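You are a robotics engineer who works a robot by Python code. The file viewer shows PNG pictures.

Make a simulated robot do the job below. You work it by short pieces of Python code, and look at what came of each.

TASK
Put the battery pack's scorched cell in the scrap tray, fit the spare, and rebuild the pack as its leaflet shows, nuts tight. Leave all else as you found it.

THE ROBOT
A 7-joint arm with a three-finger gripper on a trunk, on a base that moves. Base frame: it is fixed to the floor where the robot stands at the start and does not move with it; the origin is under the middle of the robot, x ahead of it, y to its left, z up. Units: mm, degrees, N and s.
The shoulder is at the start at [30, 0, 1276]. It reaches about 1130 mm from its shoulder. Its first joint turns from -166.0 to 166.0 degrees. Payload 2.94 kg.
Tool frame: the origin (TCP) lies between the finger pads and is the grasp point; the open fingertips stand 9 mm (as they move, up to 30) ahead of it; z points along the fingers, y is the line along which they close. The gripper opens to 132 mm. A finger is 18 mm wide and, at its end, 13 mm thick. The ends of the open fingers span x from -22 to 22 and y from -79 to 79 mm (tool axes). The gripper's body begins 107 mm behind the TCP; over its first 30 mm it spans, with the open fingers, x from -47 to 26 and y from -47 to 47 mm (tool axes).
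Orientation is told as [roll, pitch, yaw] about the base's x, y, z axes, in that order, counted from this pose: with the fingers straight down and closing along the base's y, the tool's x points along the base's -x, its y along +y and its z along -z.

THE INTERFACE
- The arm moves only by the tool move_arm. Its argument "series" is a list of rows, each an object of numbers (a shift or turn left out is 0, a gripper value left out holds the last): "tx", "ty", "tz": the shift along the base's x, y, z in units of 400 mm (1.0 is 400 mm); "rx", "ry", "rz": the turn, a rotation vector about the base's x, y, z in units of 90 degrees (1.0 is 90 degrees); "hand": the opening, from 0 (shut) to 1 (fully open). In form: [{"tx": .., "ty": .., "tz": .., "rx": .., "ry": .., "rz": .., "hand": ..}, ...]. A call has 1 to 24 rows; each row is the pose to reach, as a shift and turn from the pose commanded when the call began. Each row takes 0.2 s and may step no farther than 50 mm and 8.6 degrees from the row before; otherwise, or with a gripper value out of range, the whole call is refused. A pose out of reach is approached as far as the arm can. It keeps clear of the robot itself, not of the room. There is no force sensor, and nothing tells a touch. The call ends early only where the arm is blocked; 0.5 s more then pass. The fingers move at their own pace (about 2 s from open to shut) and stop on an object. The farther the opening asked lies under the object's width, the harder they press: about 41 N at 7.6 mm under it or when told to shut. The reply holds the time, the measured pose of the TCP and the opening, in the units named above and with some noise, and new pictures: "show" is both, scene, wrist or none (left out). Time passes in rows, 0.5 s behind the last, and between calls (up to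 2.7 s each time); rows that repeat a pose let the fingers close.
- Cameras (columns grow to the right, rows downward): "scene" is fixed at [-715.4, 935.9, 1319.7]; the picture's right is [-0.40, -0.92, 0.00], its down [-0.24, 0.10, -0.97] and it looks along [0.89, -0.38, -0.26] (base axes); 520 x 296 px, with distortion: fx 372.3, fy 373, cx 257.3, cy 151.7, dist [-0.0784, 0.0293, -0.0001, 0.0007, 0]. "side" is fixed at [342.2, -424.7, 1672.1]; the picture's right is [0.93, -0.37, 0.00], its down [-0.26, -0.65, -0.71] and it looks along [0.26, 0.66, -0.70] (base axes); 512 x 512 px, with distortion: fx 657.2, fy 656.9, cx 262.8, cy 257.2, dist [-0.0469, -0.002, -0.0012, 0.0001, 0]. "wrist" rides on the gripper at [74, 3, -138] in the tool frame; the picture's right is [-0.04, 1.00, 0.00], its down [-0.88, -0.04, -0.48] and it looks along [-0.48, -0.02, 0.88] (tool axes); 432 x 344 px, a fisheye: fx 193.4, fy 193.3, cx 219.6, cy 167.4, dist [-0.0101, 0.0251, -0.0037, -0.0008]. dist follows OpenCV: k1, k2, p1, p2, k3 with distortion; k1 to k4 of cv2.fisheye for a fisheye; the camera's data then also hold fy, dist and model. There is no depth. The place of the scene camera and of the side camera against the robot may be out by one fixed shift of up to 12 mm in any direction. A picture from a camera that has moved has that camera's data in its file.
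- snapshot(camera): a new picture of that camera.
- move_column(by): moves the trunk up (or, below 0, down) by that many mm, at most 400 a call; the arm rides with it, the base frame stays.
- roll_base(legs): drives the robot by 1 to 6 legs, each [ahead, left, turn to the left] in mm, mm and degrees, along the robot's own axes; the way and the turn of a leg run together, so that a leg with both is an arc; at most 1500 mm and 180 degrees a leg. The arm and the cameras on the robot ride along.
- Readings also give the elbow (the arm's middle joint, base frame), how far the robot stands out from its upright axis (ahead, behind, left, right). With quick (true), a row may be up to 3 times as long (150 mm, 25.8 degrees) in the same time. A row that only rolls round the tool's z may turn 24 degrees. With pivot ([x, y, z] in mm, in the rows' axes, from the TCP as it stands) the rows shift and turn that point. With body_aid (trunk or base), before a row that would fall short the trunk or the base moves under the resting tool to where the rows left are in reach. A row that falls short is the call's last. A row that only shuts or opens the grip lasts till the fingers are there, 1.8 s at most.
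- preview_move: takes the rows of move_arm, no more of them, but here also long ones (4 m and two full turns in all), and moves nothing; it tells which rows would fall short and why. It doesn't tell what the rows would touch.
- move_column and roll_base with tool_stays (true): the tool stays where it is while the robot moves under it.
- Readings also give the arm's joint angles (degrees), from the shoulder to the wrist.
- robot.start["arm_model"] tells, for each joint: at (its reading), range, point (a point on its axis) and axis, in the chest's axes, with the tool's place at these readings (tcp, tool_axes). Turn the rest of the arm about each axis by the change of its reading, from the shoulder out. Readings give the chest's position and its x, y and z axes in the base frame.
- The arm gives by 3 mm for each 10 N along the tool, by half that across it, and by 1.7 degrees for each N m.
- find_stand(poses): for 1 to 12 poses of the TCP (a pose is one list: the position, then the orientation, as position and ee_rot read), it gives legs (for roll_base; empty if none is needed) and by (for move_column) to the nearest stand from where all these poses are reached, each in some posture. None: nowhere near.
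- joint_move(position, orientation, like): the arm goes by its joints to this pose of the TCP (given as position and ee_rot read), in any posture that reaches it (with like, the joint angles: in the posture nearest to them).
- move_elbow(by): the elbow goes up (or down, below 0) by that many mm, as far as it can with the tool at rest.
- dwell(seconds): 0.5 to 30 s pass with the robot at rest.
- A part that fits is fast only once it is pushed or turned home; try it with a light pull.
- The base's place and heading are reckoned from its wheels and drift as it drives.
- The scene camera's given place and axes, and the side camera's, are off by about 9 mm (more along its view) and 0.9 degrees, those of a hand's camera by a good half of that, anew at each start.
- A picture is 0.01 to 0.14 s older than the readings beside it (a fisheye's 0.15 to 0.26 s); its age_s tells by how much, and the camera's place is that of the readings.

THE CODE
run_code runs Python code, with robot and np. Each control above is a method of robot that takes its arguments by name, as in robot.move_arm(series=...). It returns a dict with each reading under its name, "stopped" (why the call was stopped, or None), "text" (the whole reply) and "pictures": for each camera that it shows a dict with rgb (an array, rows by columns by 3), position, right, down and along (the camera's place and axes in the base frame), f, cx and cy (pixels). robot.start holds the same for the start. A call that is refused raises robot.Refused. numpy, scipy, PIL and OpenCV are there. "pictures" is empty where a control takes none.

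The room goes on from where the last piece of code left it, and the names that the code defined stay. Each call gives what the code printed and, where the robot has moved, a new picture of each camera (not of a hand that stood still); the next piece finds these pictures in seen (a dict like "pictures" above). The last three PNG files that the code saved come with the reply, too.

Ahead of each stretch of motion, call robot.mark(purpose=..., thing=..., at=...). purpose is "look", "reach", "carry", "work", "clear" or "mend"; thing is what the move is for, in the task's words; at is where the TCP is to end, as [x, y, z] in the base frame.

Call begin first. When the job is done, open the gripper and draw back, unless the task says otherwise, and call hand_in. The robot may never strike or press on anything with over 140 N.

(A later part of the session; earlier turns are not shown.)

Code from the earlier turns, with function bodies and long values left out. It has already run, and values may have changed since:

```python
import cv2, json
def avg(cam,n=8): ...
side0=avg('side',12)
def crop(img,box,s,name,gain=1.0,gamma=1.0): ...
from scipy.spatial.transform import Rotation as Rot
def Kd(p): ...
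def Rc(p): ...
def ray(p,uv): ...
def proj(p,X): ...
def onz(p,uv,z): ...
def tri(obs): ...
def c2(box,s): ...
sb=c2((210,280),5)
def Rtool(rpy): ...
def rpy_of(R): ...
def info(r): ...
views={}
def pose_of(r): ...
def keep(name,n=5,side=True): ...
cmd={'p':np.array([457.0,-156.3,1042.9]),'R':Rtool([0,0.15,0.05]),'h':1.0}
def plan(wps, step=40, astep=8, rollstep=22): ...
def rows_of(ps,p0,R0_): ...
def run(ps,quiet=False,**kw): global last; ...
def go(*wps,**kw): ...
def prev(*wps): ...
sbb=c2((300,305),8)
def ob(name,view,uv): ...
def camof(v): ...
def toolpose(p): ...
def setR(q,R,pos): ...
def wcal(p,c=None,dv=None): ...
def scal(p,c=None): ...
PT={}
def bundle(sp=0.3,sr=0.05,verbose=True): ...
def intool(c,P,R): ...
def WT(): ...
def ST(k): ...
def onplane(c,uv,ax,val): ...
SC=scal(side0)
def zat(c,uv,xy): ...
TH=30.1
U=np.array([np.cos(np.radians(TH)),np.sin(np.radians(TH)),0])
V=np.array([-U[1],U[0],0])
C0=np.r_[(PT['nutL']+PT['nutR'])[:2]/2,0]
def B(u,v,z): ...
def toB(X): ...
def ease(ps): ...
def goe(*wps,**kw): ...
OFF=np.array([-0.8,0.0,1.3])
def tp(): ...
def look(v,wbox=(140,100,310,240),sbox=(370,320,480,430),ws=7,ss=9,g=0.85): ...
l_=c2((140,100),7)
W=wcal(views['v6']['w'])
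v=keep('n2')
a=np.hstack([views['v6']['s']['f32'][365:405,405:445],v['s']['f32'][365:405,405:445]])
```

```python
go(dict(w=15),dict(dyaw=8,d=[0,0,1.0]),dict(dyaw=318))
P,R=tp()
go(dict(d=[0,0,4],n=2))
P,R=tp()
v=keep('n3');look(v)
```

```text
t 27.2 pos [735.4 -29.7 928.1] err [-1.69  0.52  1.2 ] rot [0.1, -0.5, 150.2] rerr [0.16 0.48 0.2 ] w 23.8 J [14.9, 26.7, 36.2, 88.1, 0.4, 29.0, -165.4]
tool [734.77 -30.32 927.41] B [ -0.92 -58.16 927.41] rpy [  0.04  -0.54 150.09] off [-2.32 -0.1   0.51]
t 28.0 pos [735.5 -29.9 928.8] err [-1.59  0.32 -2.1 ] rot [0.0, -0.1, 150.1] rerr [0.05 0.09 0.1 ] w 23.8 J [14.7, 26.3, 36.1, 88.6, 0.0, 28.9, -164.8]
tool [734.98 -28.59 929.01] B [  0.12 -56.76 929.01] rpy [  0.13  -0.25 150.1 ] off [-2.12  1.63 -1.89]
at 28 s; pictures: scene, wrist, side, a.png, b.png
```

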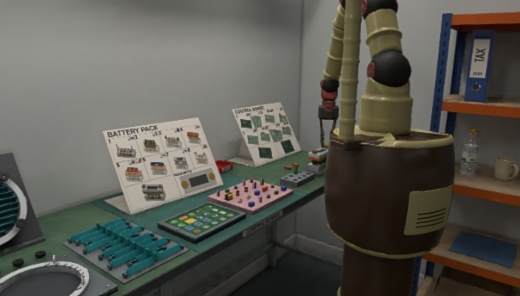

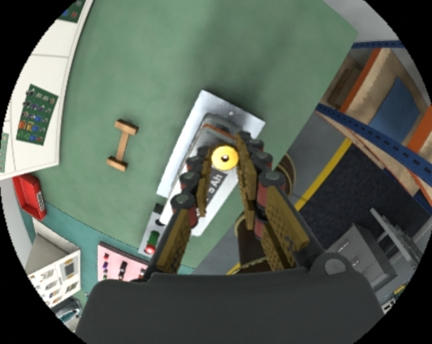

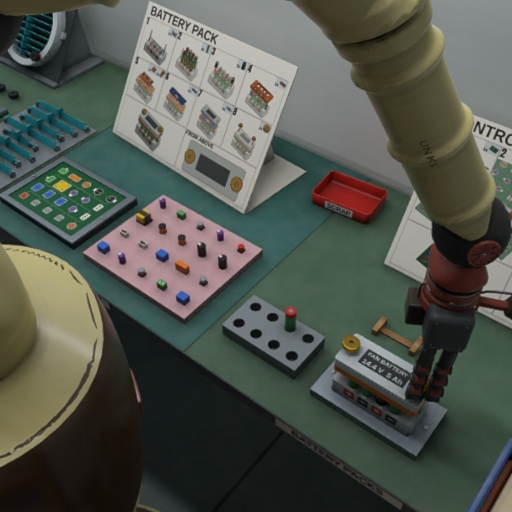

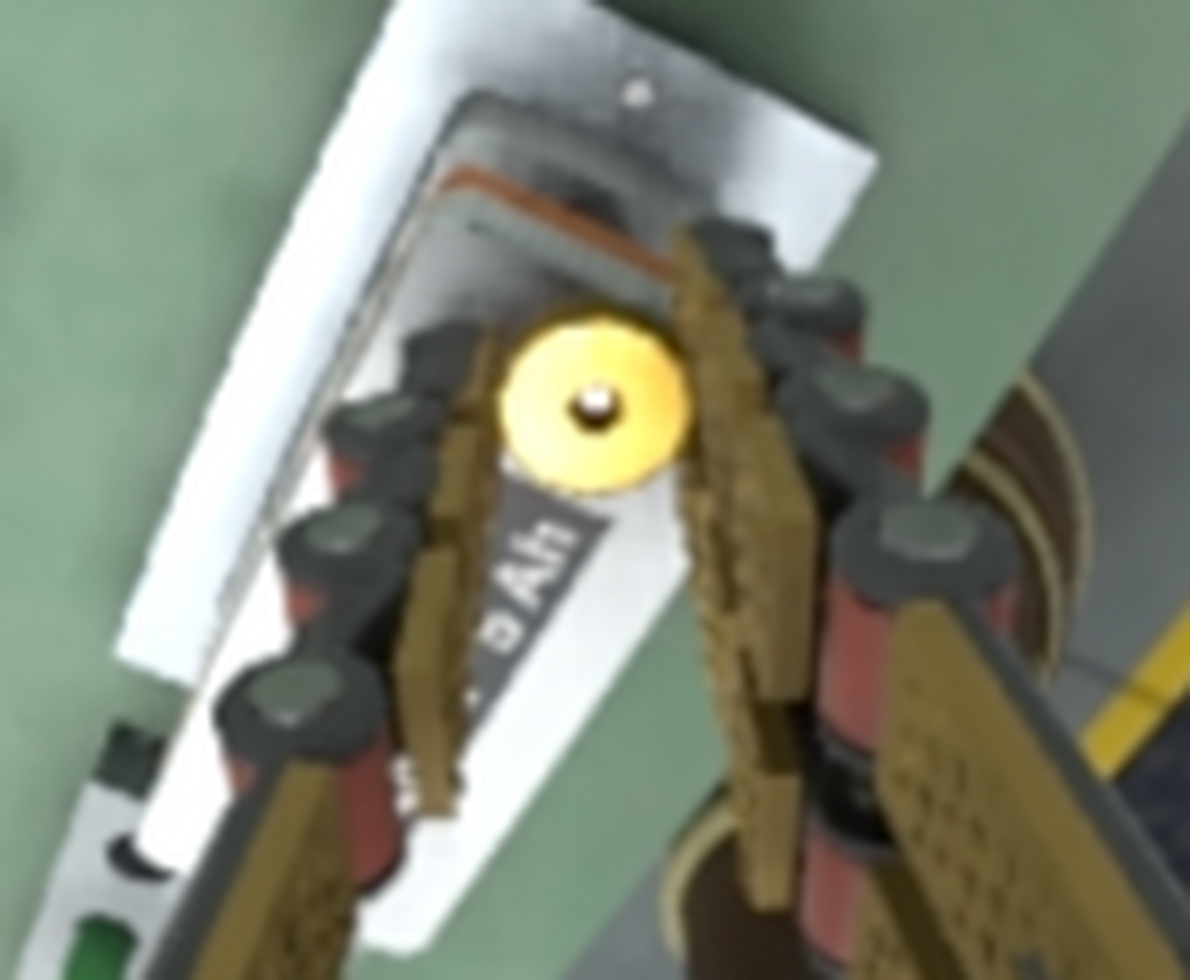

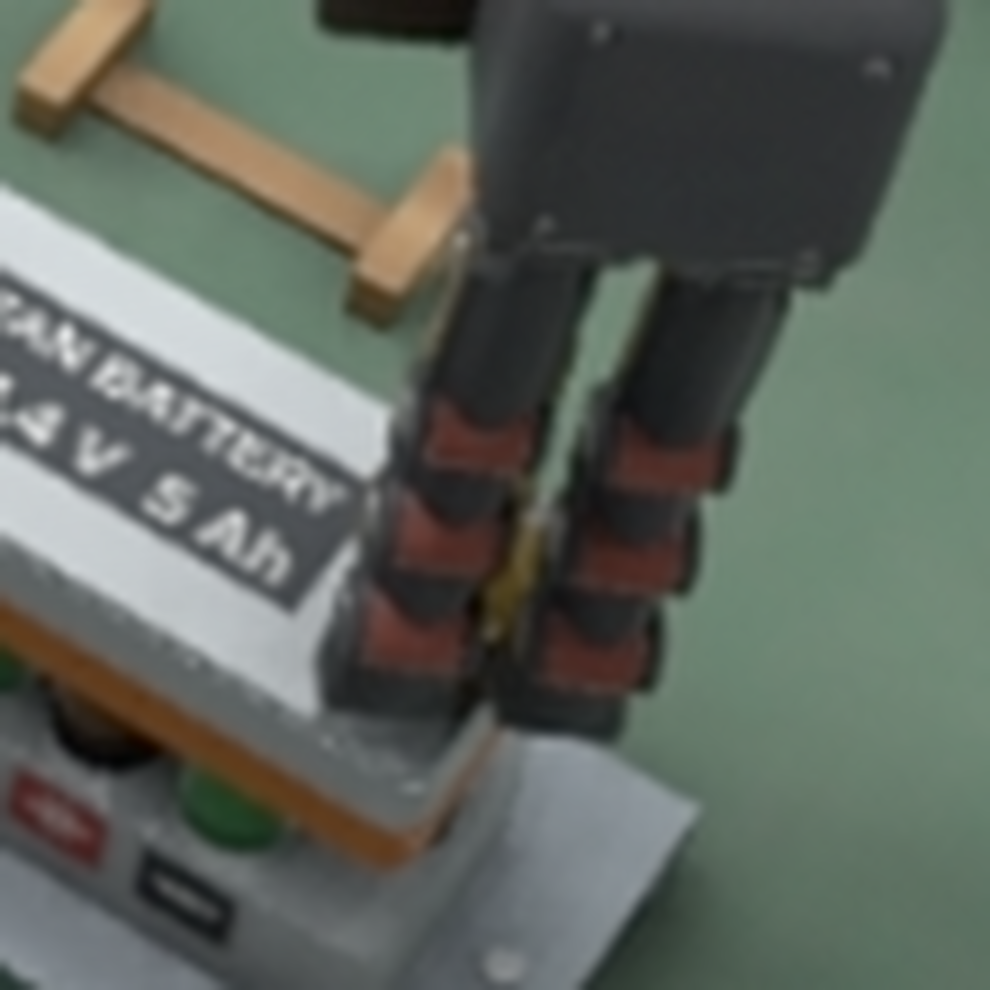

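```python
go(dict(dyaw=0,d=[-0.5,0.3,-3.5],w=36),dict(w=36),dict(dyaw=-326))
v=keep('n4')
go(dict(w=15),dict(dyaw=8,d=[0,0,2.0]),dict(dyaw=318))
P,R=tp()
v=keep('n5');look(v)
a=np.hstack([views[k]['s']['f32'][365:405,405:440] for k in['v6','n2','n4']]);crop(a,(0,0,105,40),13,'c.png',1.2,0.8)
```

```text
t 31.7 pos [735.9 -30.  928.3] err [-0.69 -0.08  0.9 ] rot [-0.1, -0.3, -176.1] rerr [ 0.08  0.31 -0.1 ] w 35.6 J [14.8, 26.2, 36.8, 87.9, 0.1, 29.1, 161.3]
t 36.6 pos [735.1 -28.2 928.6] err [-1.49  1.72 -0.8 ] rot [0.0, -0.4, 150.3] rerr [0.2  0.35 0.3 ] w 24.4 J [14.8, 26.4, 36.2, 88.3, 0.2, 29.2, -165.2]
tool [735.84 -28.45 928.99] B [  0.94 -57.08 928.99] rpy [  0.01  -0.38 150.26] off [-0.75  1.47 -0.41]
at 37 s; pictures: scene, wrist, side, a.png, b.png, c.png
```

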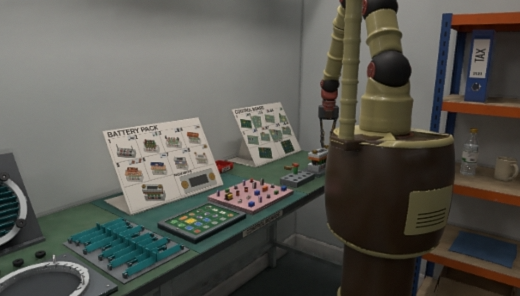

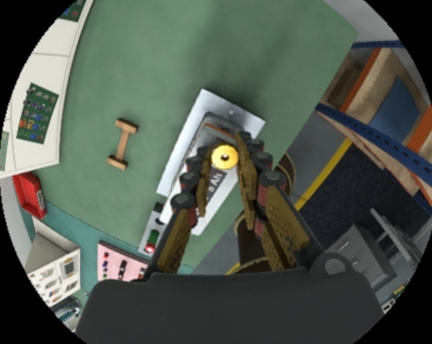

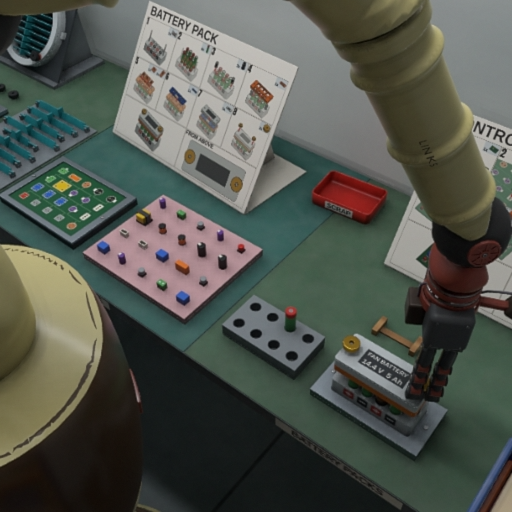

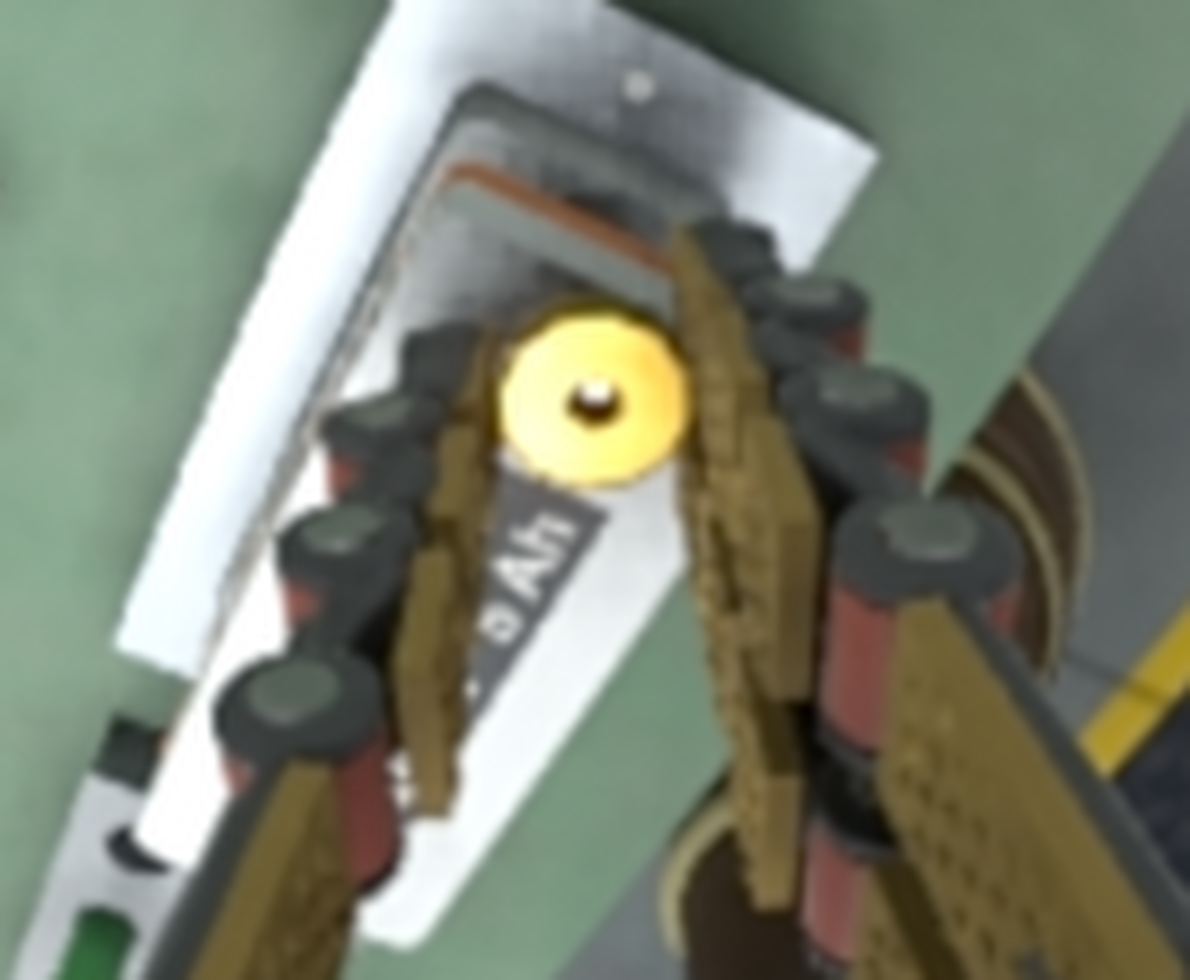

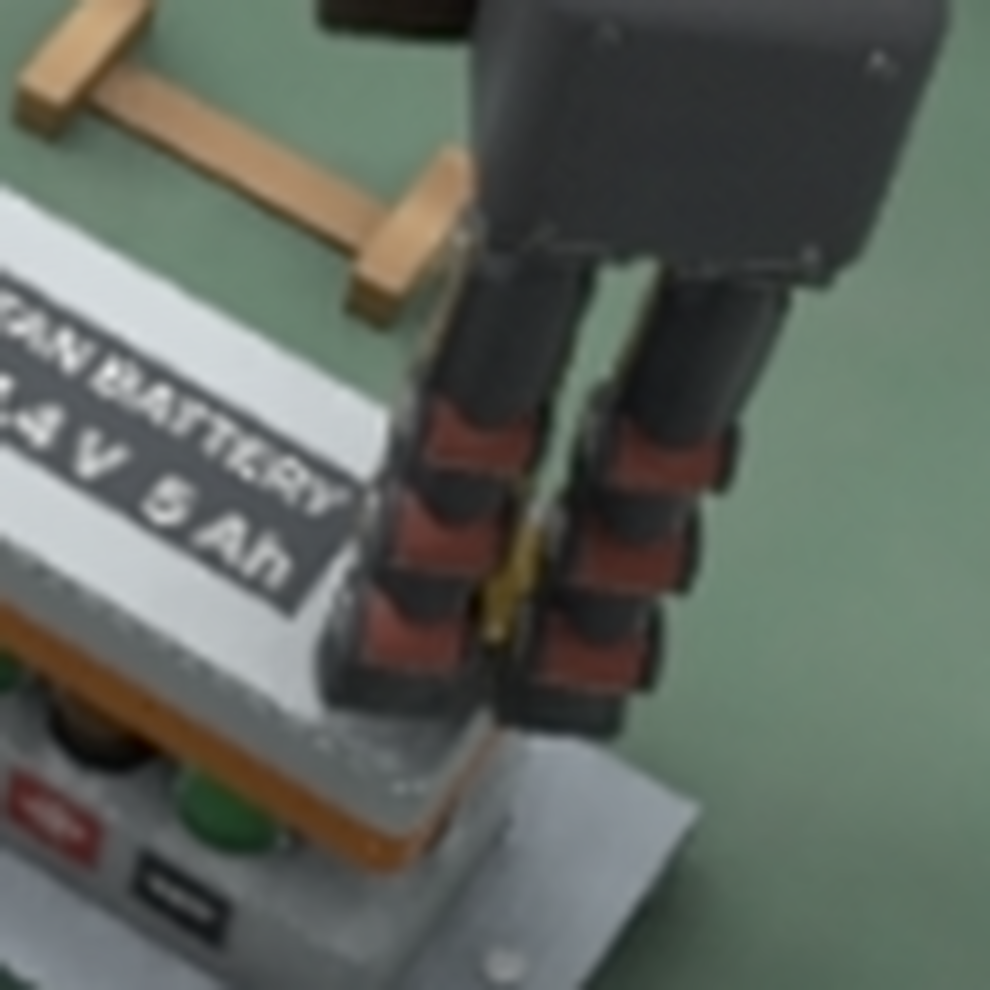

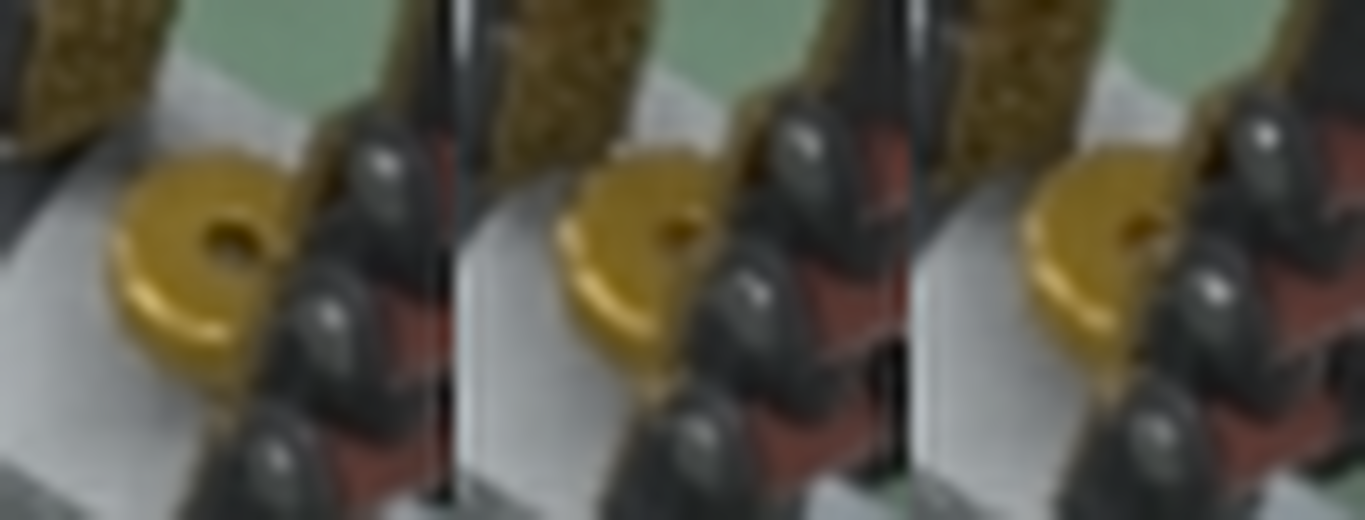

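```python
go(dict(d=[-0.3,0.3,4],n=2))
P,R=tp()
v=keep('n6');look(v)
```

```text
t 37.4 pos [733.8 -28.  933.2] err [-2.49  1.62 -0.2 ] rot [0.1, -0.3, 150.2] rerr [0.06 0.31 0.2 ] w 24.4 J [14.8, 26.0, 36.1, 88.8, 0.2, 29.1, -165.0]
tool [733.37 -28.57 932.18] B [ -1.25 -55.94 932.18] rpy [  0.02  -0.37 150.06] off [-2.92  1.05 -1.22]
at 37 s; pictures: scene, wrist, side, a.png, b.png
```

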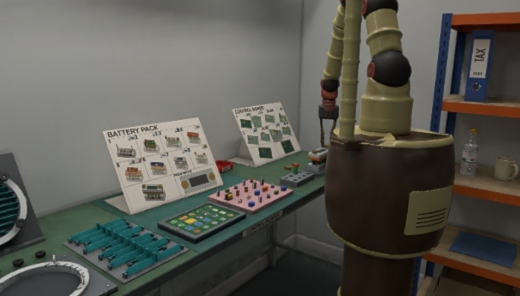

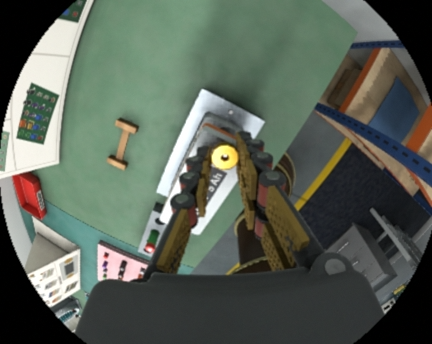

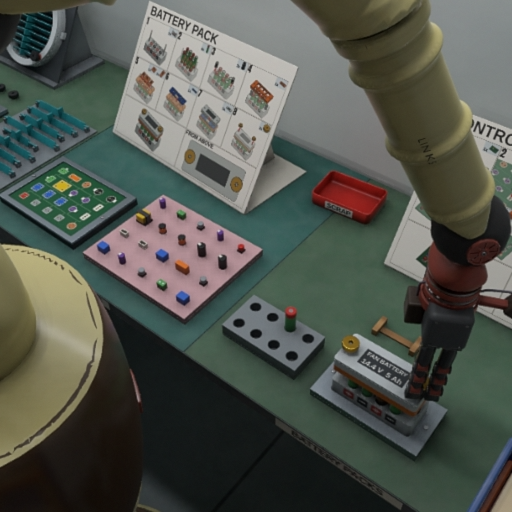

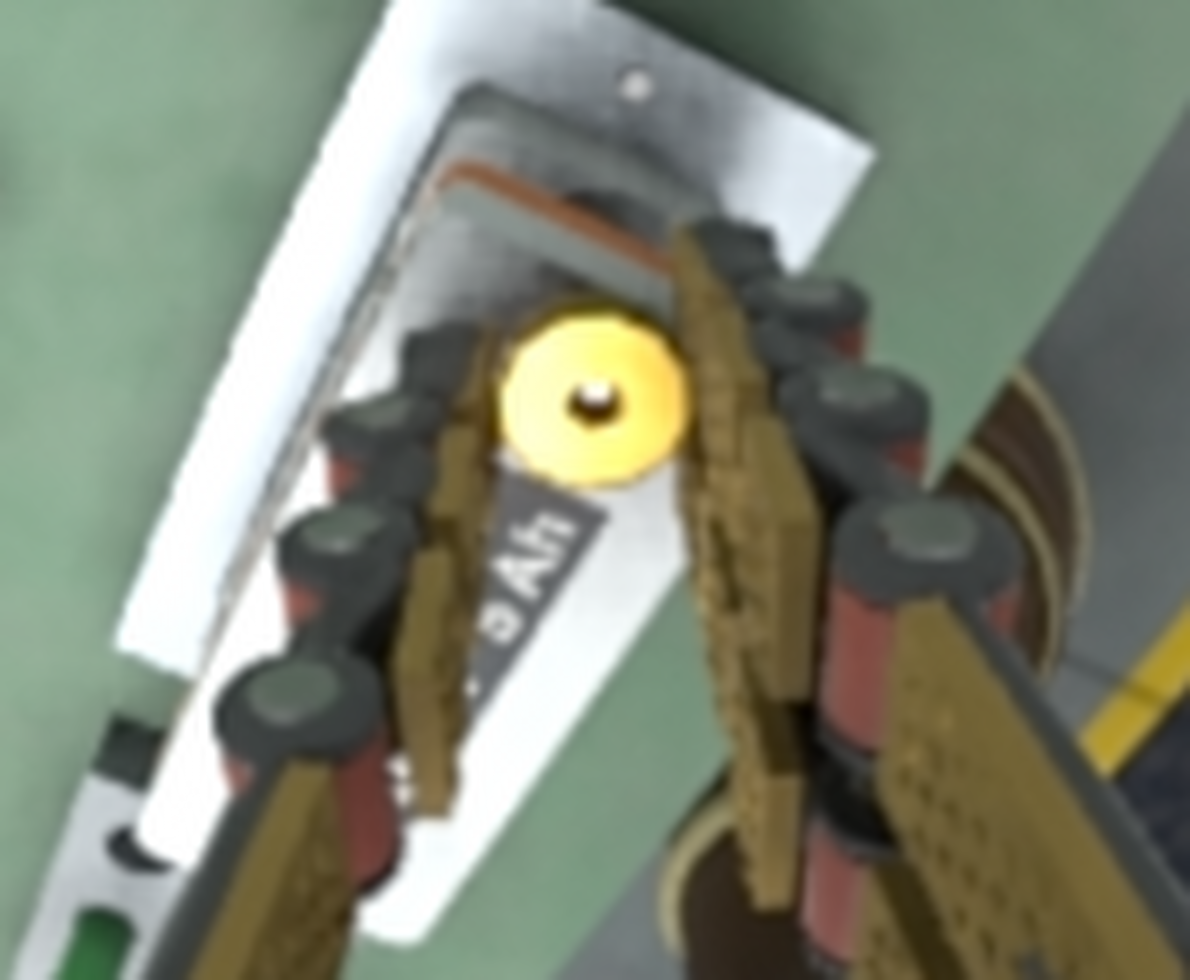

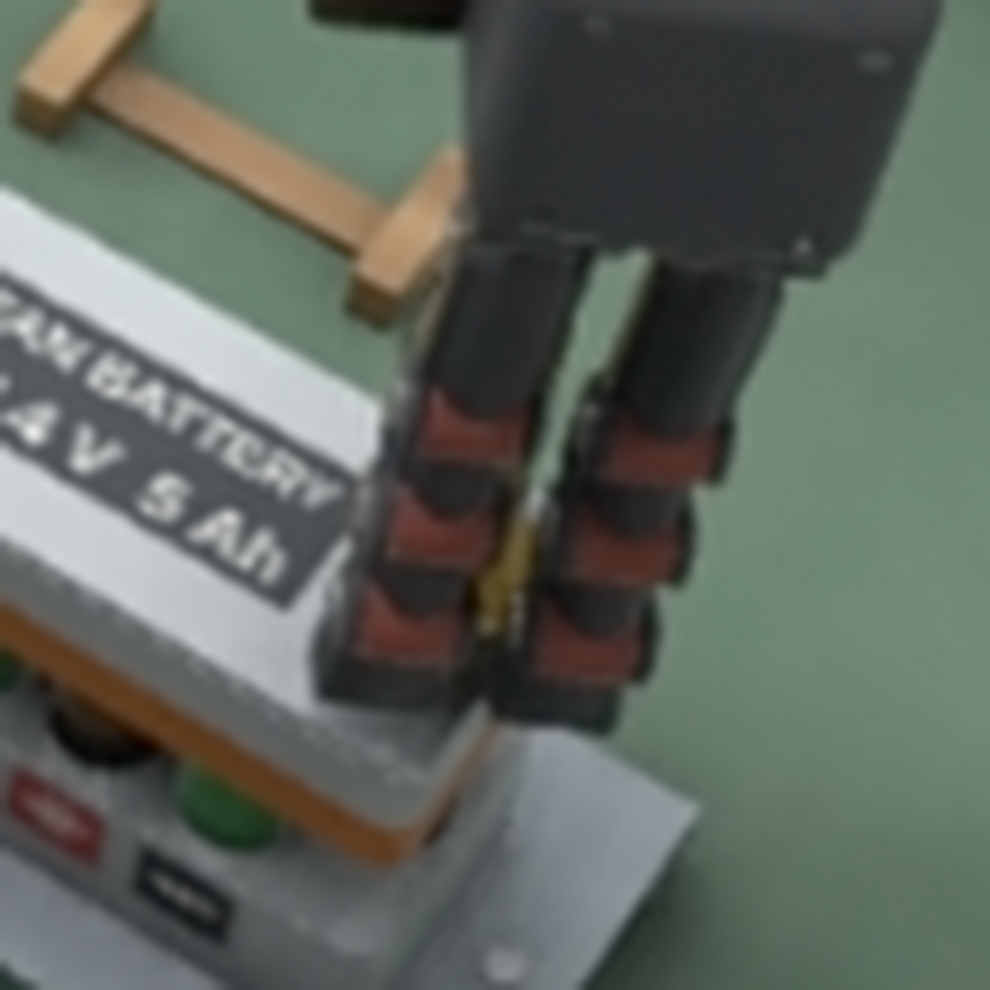

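```python
def gray(a): return cv2.cvtColor(a.astype(np.float32),cv2.COLOR_RGB2GRAY)
def shift(a,b,c,h=6):
    x,y=int(round(c[0])),int(round(c[1]))
    A=gray(a)[y-h:y+h+1,x-h:x+h+1].copy();Bq=gray(b)[y-h-6:y+h+7,x-h-6:x+h+7].copy()
    M=np.float32([[1,0,6],[0,1,6]])
    try: cc,M=cv2.findTransformECC(A,Bq,M,cv2.MOTION_TRANSLATION,(3,100,1e-6),None,1)
    except Exception as e: return np.array([np.nan,np.nan])
    return M[:,2]-6
feat=dict(plFR=sbb(928,1210),plFL=sbb(90,680),baseFR=sbb(860,1040),baseFL=sbb(255,660),mk1=sbb(388,710),mk3=sbb(607,850),mk4=sbb(722,918),nutL=sbb(412,298),lbFL=sbb(465,455),txt=sbb(640,520),rack=sb(409,379))
for k in ['v6','n1','n2','n3','n4','n5','n6']:
    print(k,{n:shift(side0['f32'],views[k]['s']['f32'],c).round(2).tolist() for n,c in feat.items()})
for d in (U,V,np.array([0,0,1.])): print(proj(SC,B(0,-58,830)+d)-proj(SC,B(0,-58,830)))
a=np.hstack([x['f32'][330:460,305:450] for x in[side0,views['n6']['s']]]);crop(a,(0,0,290,130),5,'c.png',1.2,0.7)
```

```text
v6 {'plFR': [-0.029999999329447746, -0.03999999910593033], 'plFL': [0.029999999329447746, 0.019999999552965164], 'baseFR': [0.3499999940395355, 0.2800000011920929], 'baseFL': [0.019999999552965164, 0.029999999329447746], 'mk1': [-0.05000000074505806, 0.03999999910593033], 'mk3': [-0.009999999776482582, 0.07999999821186066], 'mk4': [-0.019999999552965164, 0.11999999731779099], 'nutL': [0.05999999865889549, -0.05000000074505806], 'lbFL': [0.019999999552965164, 0.05000000074505806], 'txt': [-0.009999999776482582, 0.009999999776482582], 'rack': [0.0, 0.029999999329447746]}
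n1 {'plFR': [0.019999999552965164, -0.019999999552965164], 'plFL': [0.019999999552965164, 0.029999999329447746], 'baseFR': [0.550000011920929, 0.3400000035762787], 'baseFL': [-0.05000000074505806, 0.009999999776482582], 'mk1': [-0.36000001430511475, -0.11999999731779099], 'mk3': [-0.4300000071525574, 0.019999999552965164], 'mk4': [-0.3400000035762787, 0.18000000715255737], 'nutL': [-0.10000000149011612, -0.09000000357627869], 'lbFL': [-0.27000001072883606, -0.019999999552965164], 'txt': [-0.36000001430511475, -0.019999999552965164], 'rack': [0.0, 0.05999999865889549]}
n2 {'plFR': [0.009999999776482582, -0.029999999329447746], 'plFL': [0.019999999552965164, 0.019999999552965164], 'baseFR': [0.5099999904632568, 0.4000000059604645], 'baseFL': [-0.05000000074505806, 0.019999999552965164], 'mk1': [-0.36000001430511475, -0.12999999523162842], 'mk3': [-0.4000000059604645, 0.07000000029802322], 'mk4': [-0.3499999940395355, 0.17000000178813934], 'nutL': [-0.15000000596046448, -0.07999999821186066], 'lbFL': [-0.2800000011920929, 0.009999999776482582], 'txt': [-0.3799999952316284, 0.019999999552965164], 'rack': [0.009999999776482582, 0.05999999865889549]}
n3 {'plFR': [0.029999999329447746, -0.019999999552965164], 'plFL': [0.009999999776482582, 0.019999999552965164], 'baseFR': [0.5799999833106995, 0.4699999988079071], 'baseFL': [0.2199999988079071, 0.23999999463558197], 'mk1': [0.12999999523162842, 0.15000000596046448], 'mk3': [0.10999999940395355, 0.05999999865889549], 'mk4': [0.20999999344348907, 0.019999999552965164], 'nutL': [-0.15000000596046448, -0.12999999523162842], 'lbFL': [-0.1599999964237213, -0.07999999821186066], 'txt': [-0.2199999988079071, -0.2199999988079071], 'rack': [0.009999999776482582, 0.029999999329447746]}
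n4 {'plFR': [-0.019999999552965164, -0.03999999910593033], 'plFL': [0.0, 0.009999999776482582], 'baseFR': [0.4300000071525574, 0.38999998569488525], 'baseFL': [0.10999999940395355, 0.14000000059604645], 'mk1': [0.019999999552965164, 0.11999999731779099], 'mk3': [0.07999999821186066, 0.25], 'mk4': [0.18000000715255737, 0.4099999964237213], 'nutL': [0.25, 0.1599999964237213], 'lbFL': [0.15000000596046448, 0.1899999976158142], 'txt': [0.11999999731779099, 0.18000000715255737], 'rack': [0.019999999552965164, 0.05999999865889549]}
n5 {'plFR': [0.029999999329447746, -0.019999999552965164], 'plFL': [0.009999999776482582, 0.019999999552965164], 'baseFR': [0.4699999988079071, 0.3199999928474426], 'baseFL': [0.019999999552965164, 0.11999999731779099], 'mk1': [-0.27000001072883606, -0.07000000029802322], 'mk3': [-0.30000001192092896, 0.07999999821186066], 'mk4': [-0.1899999976158142, 0.20000000298023224], 'nutL': [-0.0, -0.03999999910593033], 'lbFL': [-0.1899999976158142, 0.05000000074505806], 'txt': [-0.25999999046325684, 0.019999999552965164], 'rack': [-0.0, 0.05999999865889549]}
n6 {'plFR': [0.009999999776482582, -0.009999999776482582], 'plFL': [0.019999999552965164, 0.029999999329447746], 'baseFR': [0.6399999856948853, 0.4099999964237213], 'baseFL': [0.11999999731779099, 0.20999999344348907], 'mk1': [-0.10000000149011612, -0.03999999910593033], 'mk3': [-0.14000000059604645, -0.14000000059604645], 'mk4': [-0.03999999910593033, -0.1899999976158142], 'nutL': [-0.8700000047683716, -0.18000000715255737], 'lbFL': [-0.7699999809265137, -0.15000000596046448], 'txt': [-0.8299999833106995, -0.3100000023841858], 'rack': [-0.0, 0.05999999865889549]}
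[ 0.34 -0.47]
[-0.6  -0.37]
[ 0.12 -0.37]
at 37 s; pictures: c.png
```

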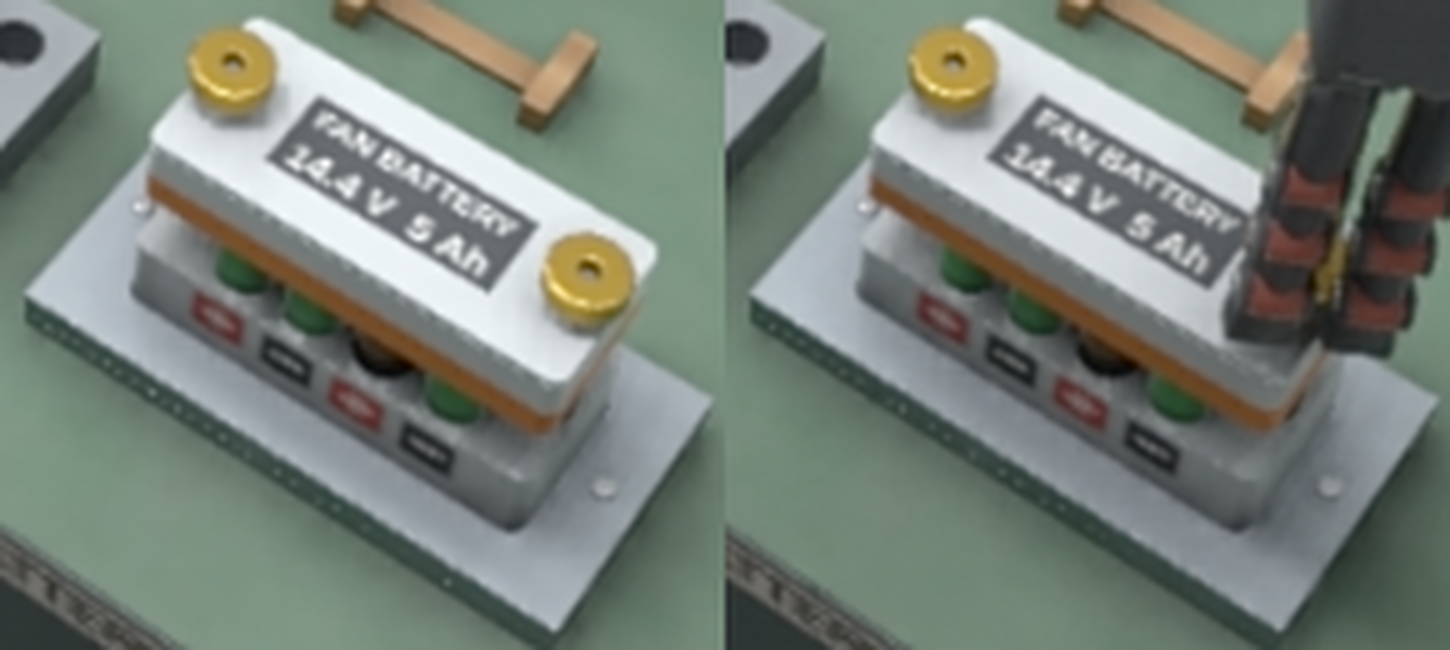

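```python
def packshift(k):
    return {n:np.round(shift(side0['f32'],views[k]['s']['f32'],feat[n]).astype(float),2).tolist() for n in ['mk1','mk3','mk4','nutL','lbFL','txt']}
go(dict(d=[0,0,-4.5]),dict(w=36),dict(dyaw=-326))
v=keep('n7')
go(dict(w=15),dict(dyaw=8,d=[0,0,2.5]),dict(dyaw=312),dict(dyaw=6))
P,R=tp()
v=keep('n8');look(v)
print(packshift('n7'),packshift('n8'))
a=np.hstack([views[k]['w']['f32'][135:180,202:248] for k in['v6','n2','n4','n7']]);b=np.hstack([views[k]['w']['f32'][135:180,202:248] for k in['n1','n3','n5','n8']]);crop(np.vstack([a,b]),(0,0,184,90),8,'c.png',1,1)
```

```text
t 41.7 pos [736.7 -28.  931.7] err [0.41 1.62 2.8 ] rot [-0.2, -0.1, -176.3] rerr [ 0.19  0.11 -0.3 ] w 36.1 J [14.8, 26.0, 36.7, 88.2, 0.4, 29.0, 161.1]
t 46.5 pos [737.2 -28.5 932.2] err [0.91 1.12 0.8 ] rot [0.2, 0.0, 150.2] rerr [-0.17  0.1   0.2 ] w 24.3 J [14.7, 25.6, 37.2, 87.9, -0.3, 29.0, -164.5]
tool [735.08 -28.91 930.12] B [  0.05 -57.09 930.12] rpy [  0.08  -0.1  150.04] off [-1.21  0.71 -1.28]
{'mk1': [0.24, 0.16], 'mk3': [0.26, 0.2], 'mk4': [0.37, 0.25], 'nutL': [0.34, 0.14], 'lbFL': [0.31, 0.12], 'txt': [0.31, 0.13]} {'mk1': [-0.21, -0.12], 'mk3': [-0.31, -0.13], 'mk4': [-0.2, -0.06], 'nutL': [-0.06, -0.18], 'lbFL': [-0.22, -0.15], 'txt': [-0.29, -0.24]}
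at 46 s; pictures: scene, wrist, side, a.png, b.png, c.png
```

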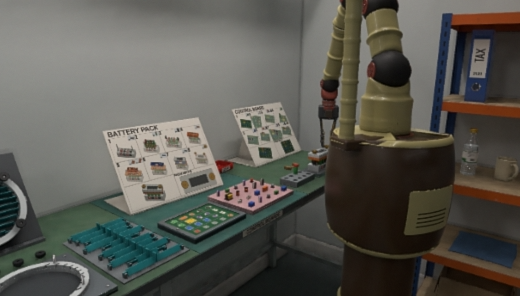

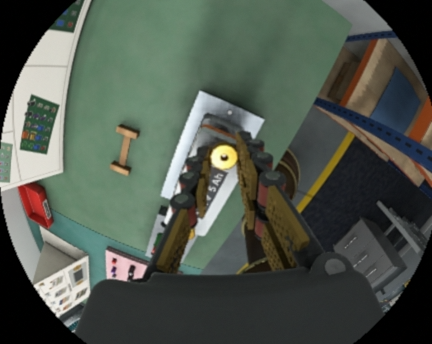

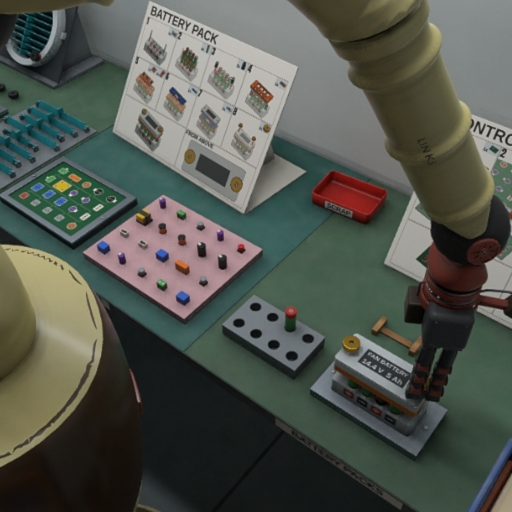

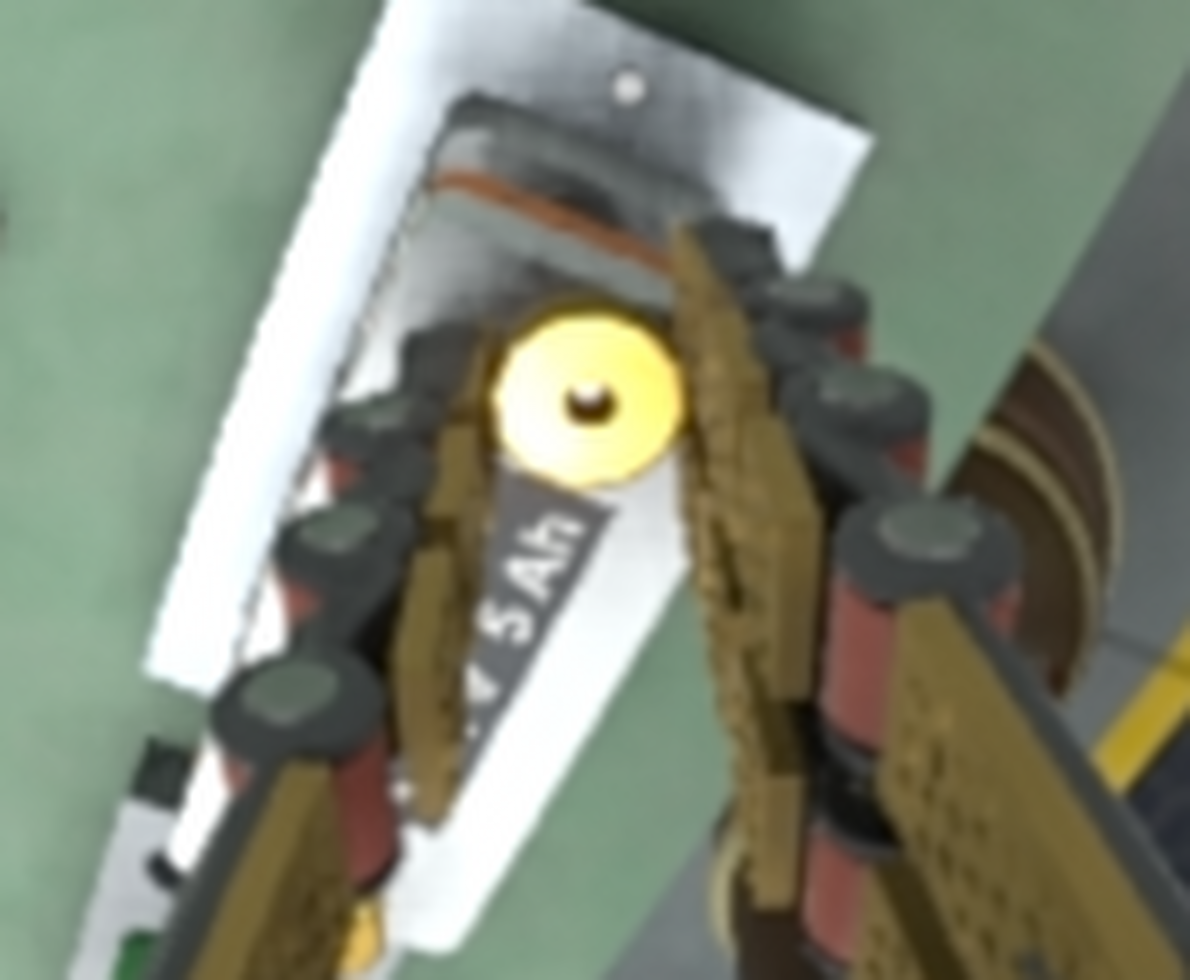

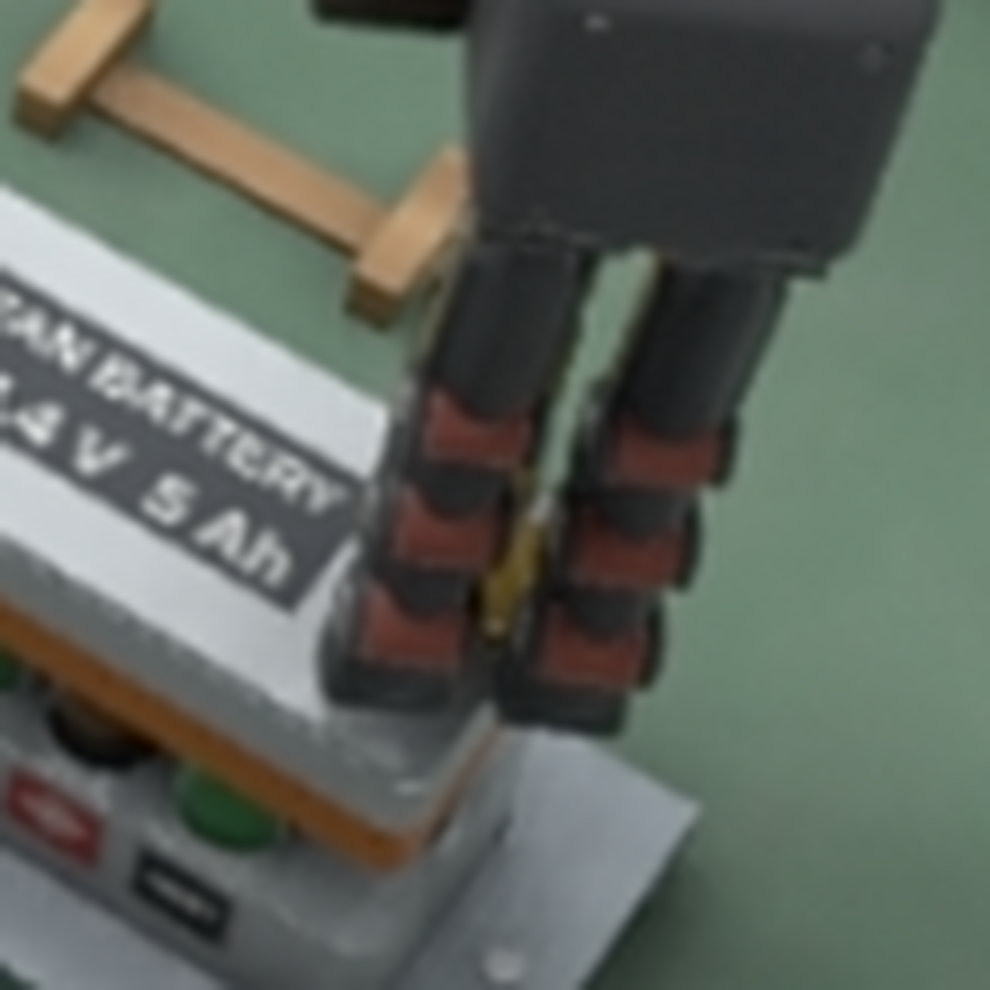

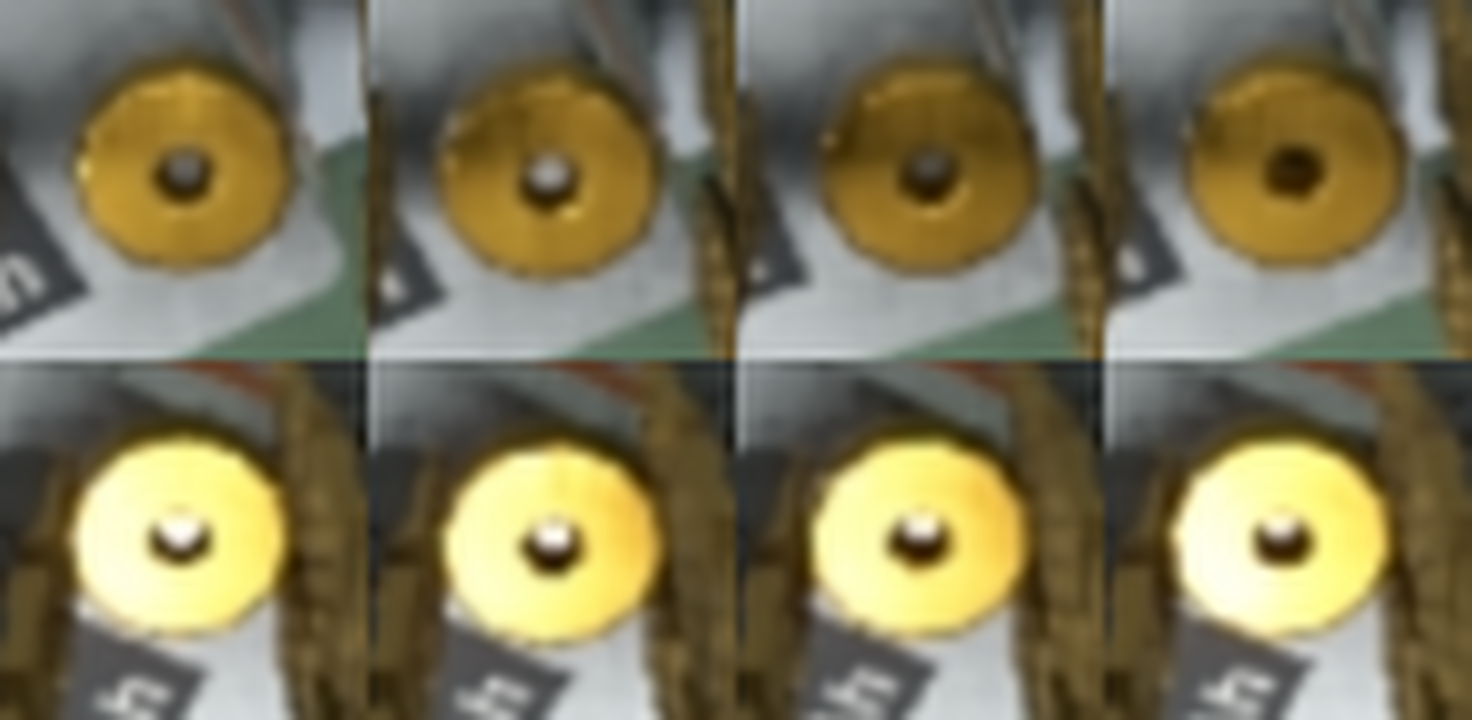

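```python
Jp=np.array([proj(SC,B(0,0,850)+d)-proj(SC,B(0,0,850)) for d in (U,V,np.array([0,0,1.]))]).T
def stroke_off(name,rise=2.5,back=1.7):
    go(dict(d=[0,0,-back],w=34),dict(dyaw=-326))
    keep(name+'a',n=3)
    go(dict(w=15),dict(dyaw=8,d=[0,0,rise]),dict(dyaw=312),dict(dyaw=6))
    v=keep(name+'b',n=4)
    print(packshift(name+'a'),'\n',packshift(name+'b'))
    print('hand',shift(views['n5']['s']['f32'],v['s']['f32'],(425,385),14))
    return v
print('hand',[shift(views['n5']['s']['f32'],views[k]['s']['f32'],(425,385),14) for k in['n1','n3','n6','n8']])
v=stroke_off('r5');look(v)
```

```text
hand [array([-0.27,  0.56], dtype=float32), array([0.07, 0.05], dtype=float32), array([-0.65, -0.8 ], dtype=float32), array([ 0.04, -0.62], dtype=float32)]
t 50.1 pos [734.5 -29.8 930.2] err [-1.79 -0.18  0.5 ] rot [-0.1, -0.3, -176.1] rerr [ 0.08  0.31 -0.1 ] w 34.6 J [14.8, 25.5, 37.6, 87.5, 0.3, 29.4, 161.1]
t 55.2 pos [734.6 -28.2 933.9] err [-1.69  1.42  1.7 ] rot [0.2, -0.2, 150.3] rerr [-0.07  0.27  0.3 ] w 24.0 J [14.7, 25.1, 37.8, 87.4, -0.1, 29.6, -164.7]
{'mk1': [-0.21, -0.15], 'mk3': [-0.29, -0.19], 'mk4': [-0.17, -0.07], 'nutL': [-0.08, -0.24], 'lbFL': [-0.21, -0.16], 'txt': [-0.26, -0.22]} 
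 {'mk1': [-0.48, -0.19], 'mk3': [-0.51, -0.01], 'mk4': [-0.52, 0.11], 'nutL': [-0.28, -0.13], 'lbFL': [-0.42, -0.05], 'txt': [-0.5, -0.09]}
hand [-0.02 -1.93]
at 55 s; pictures: scene, wrist, side, a.png, b.png
```

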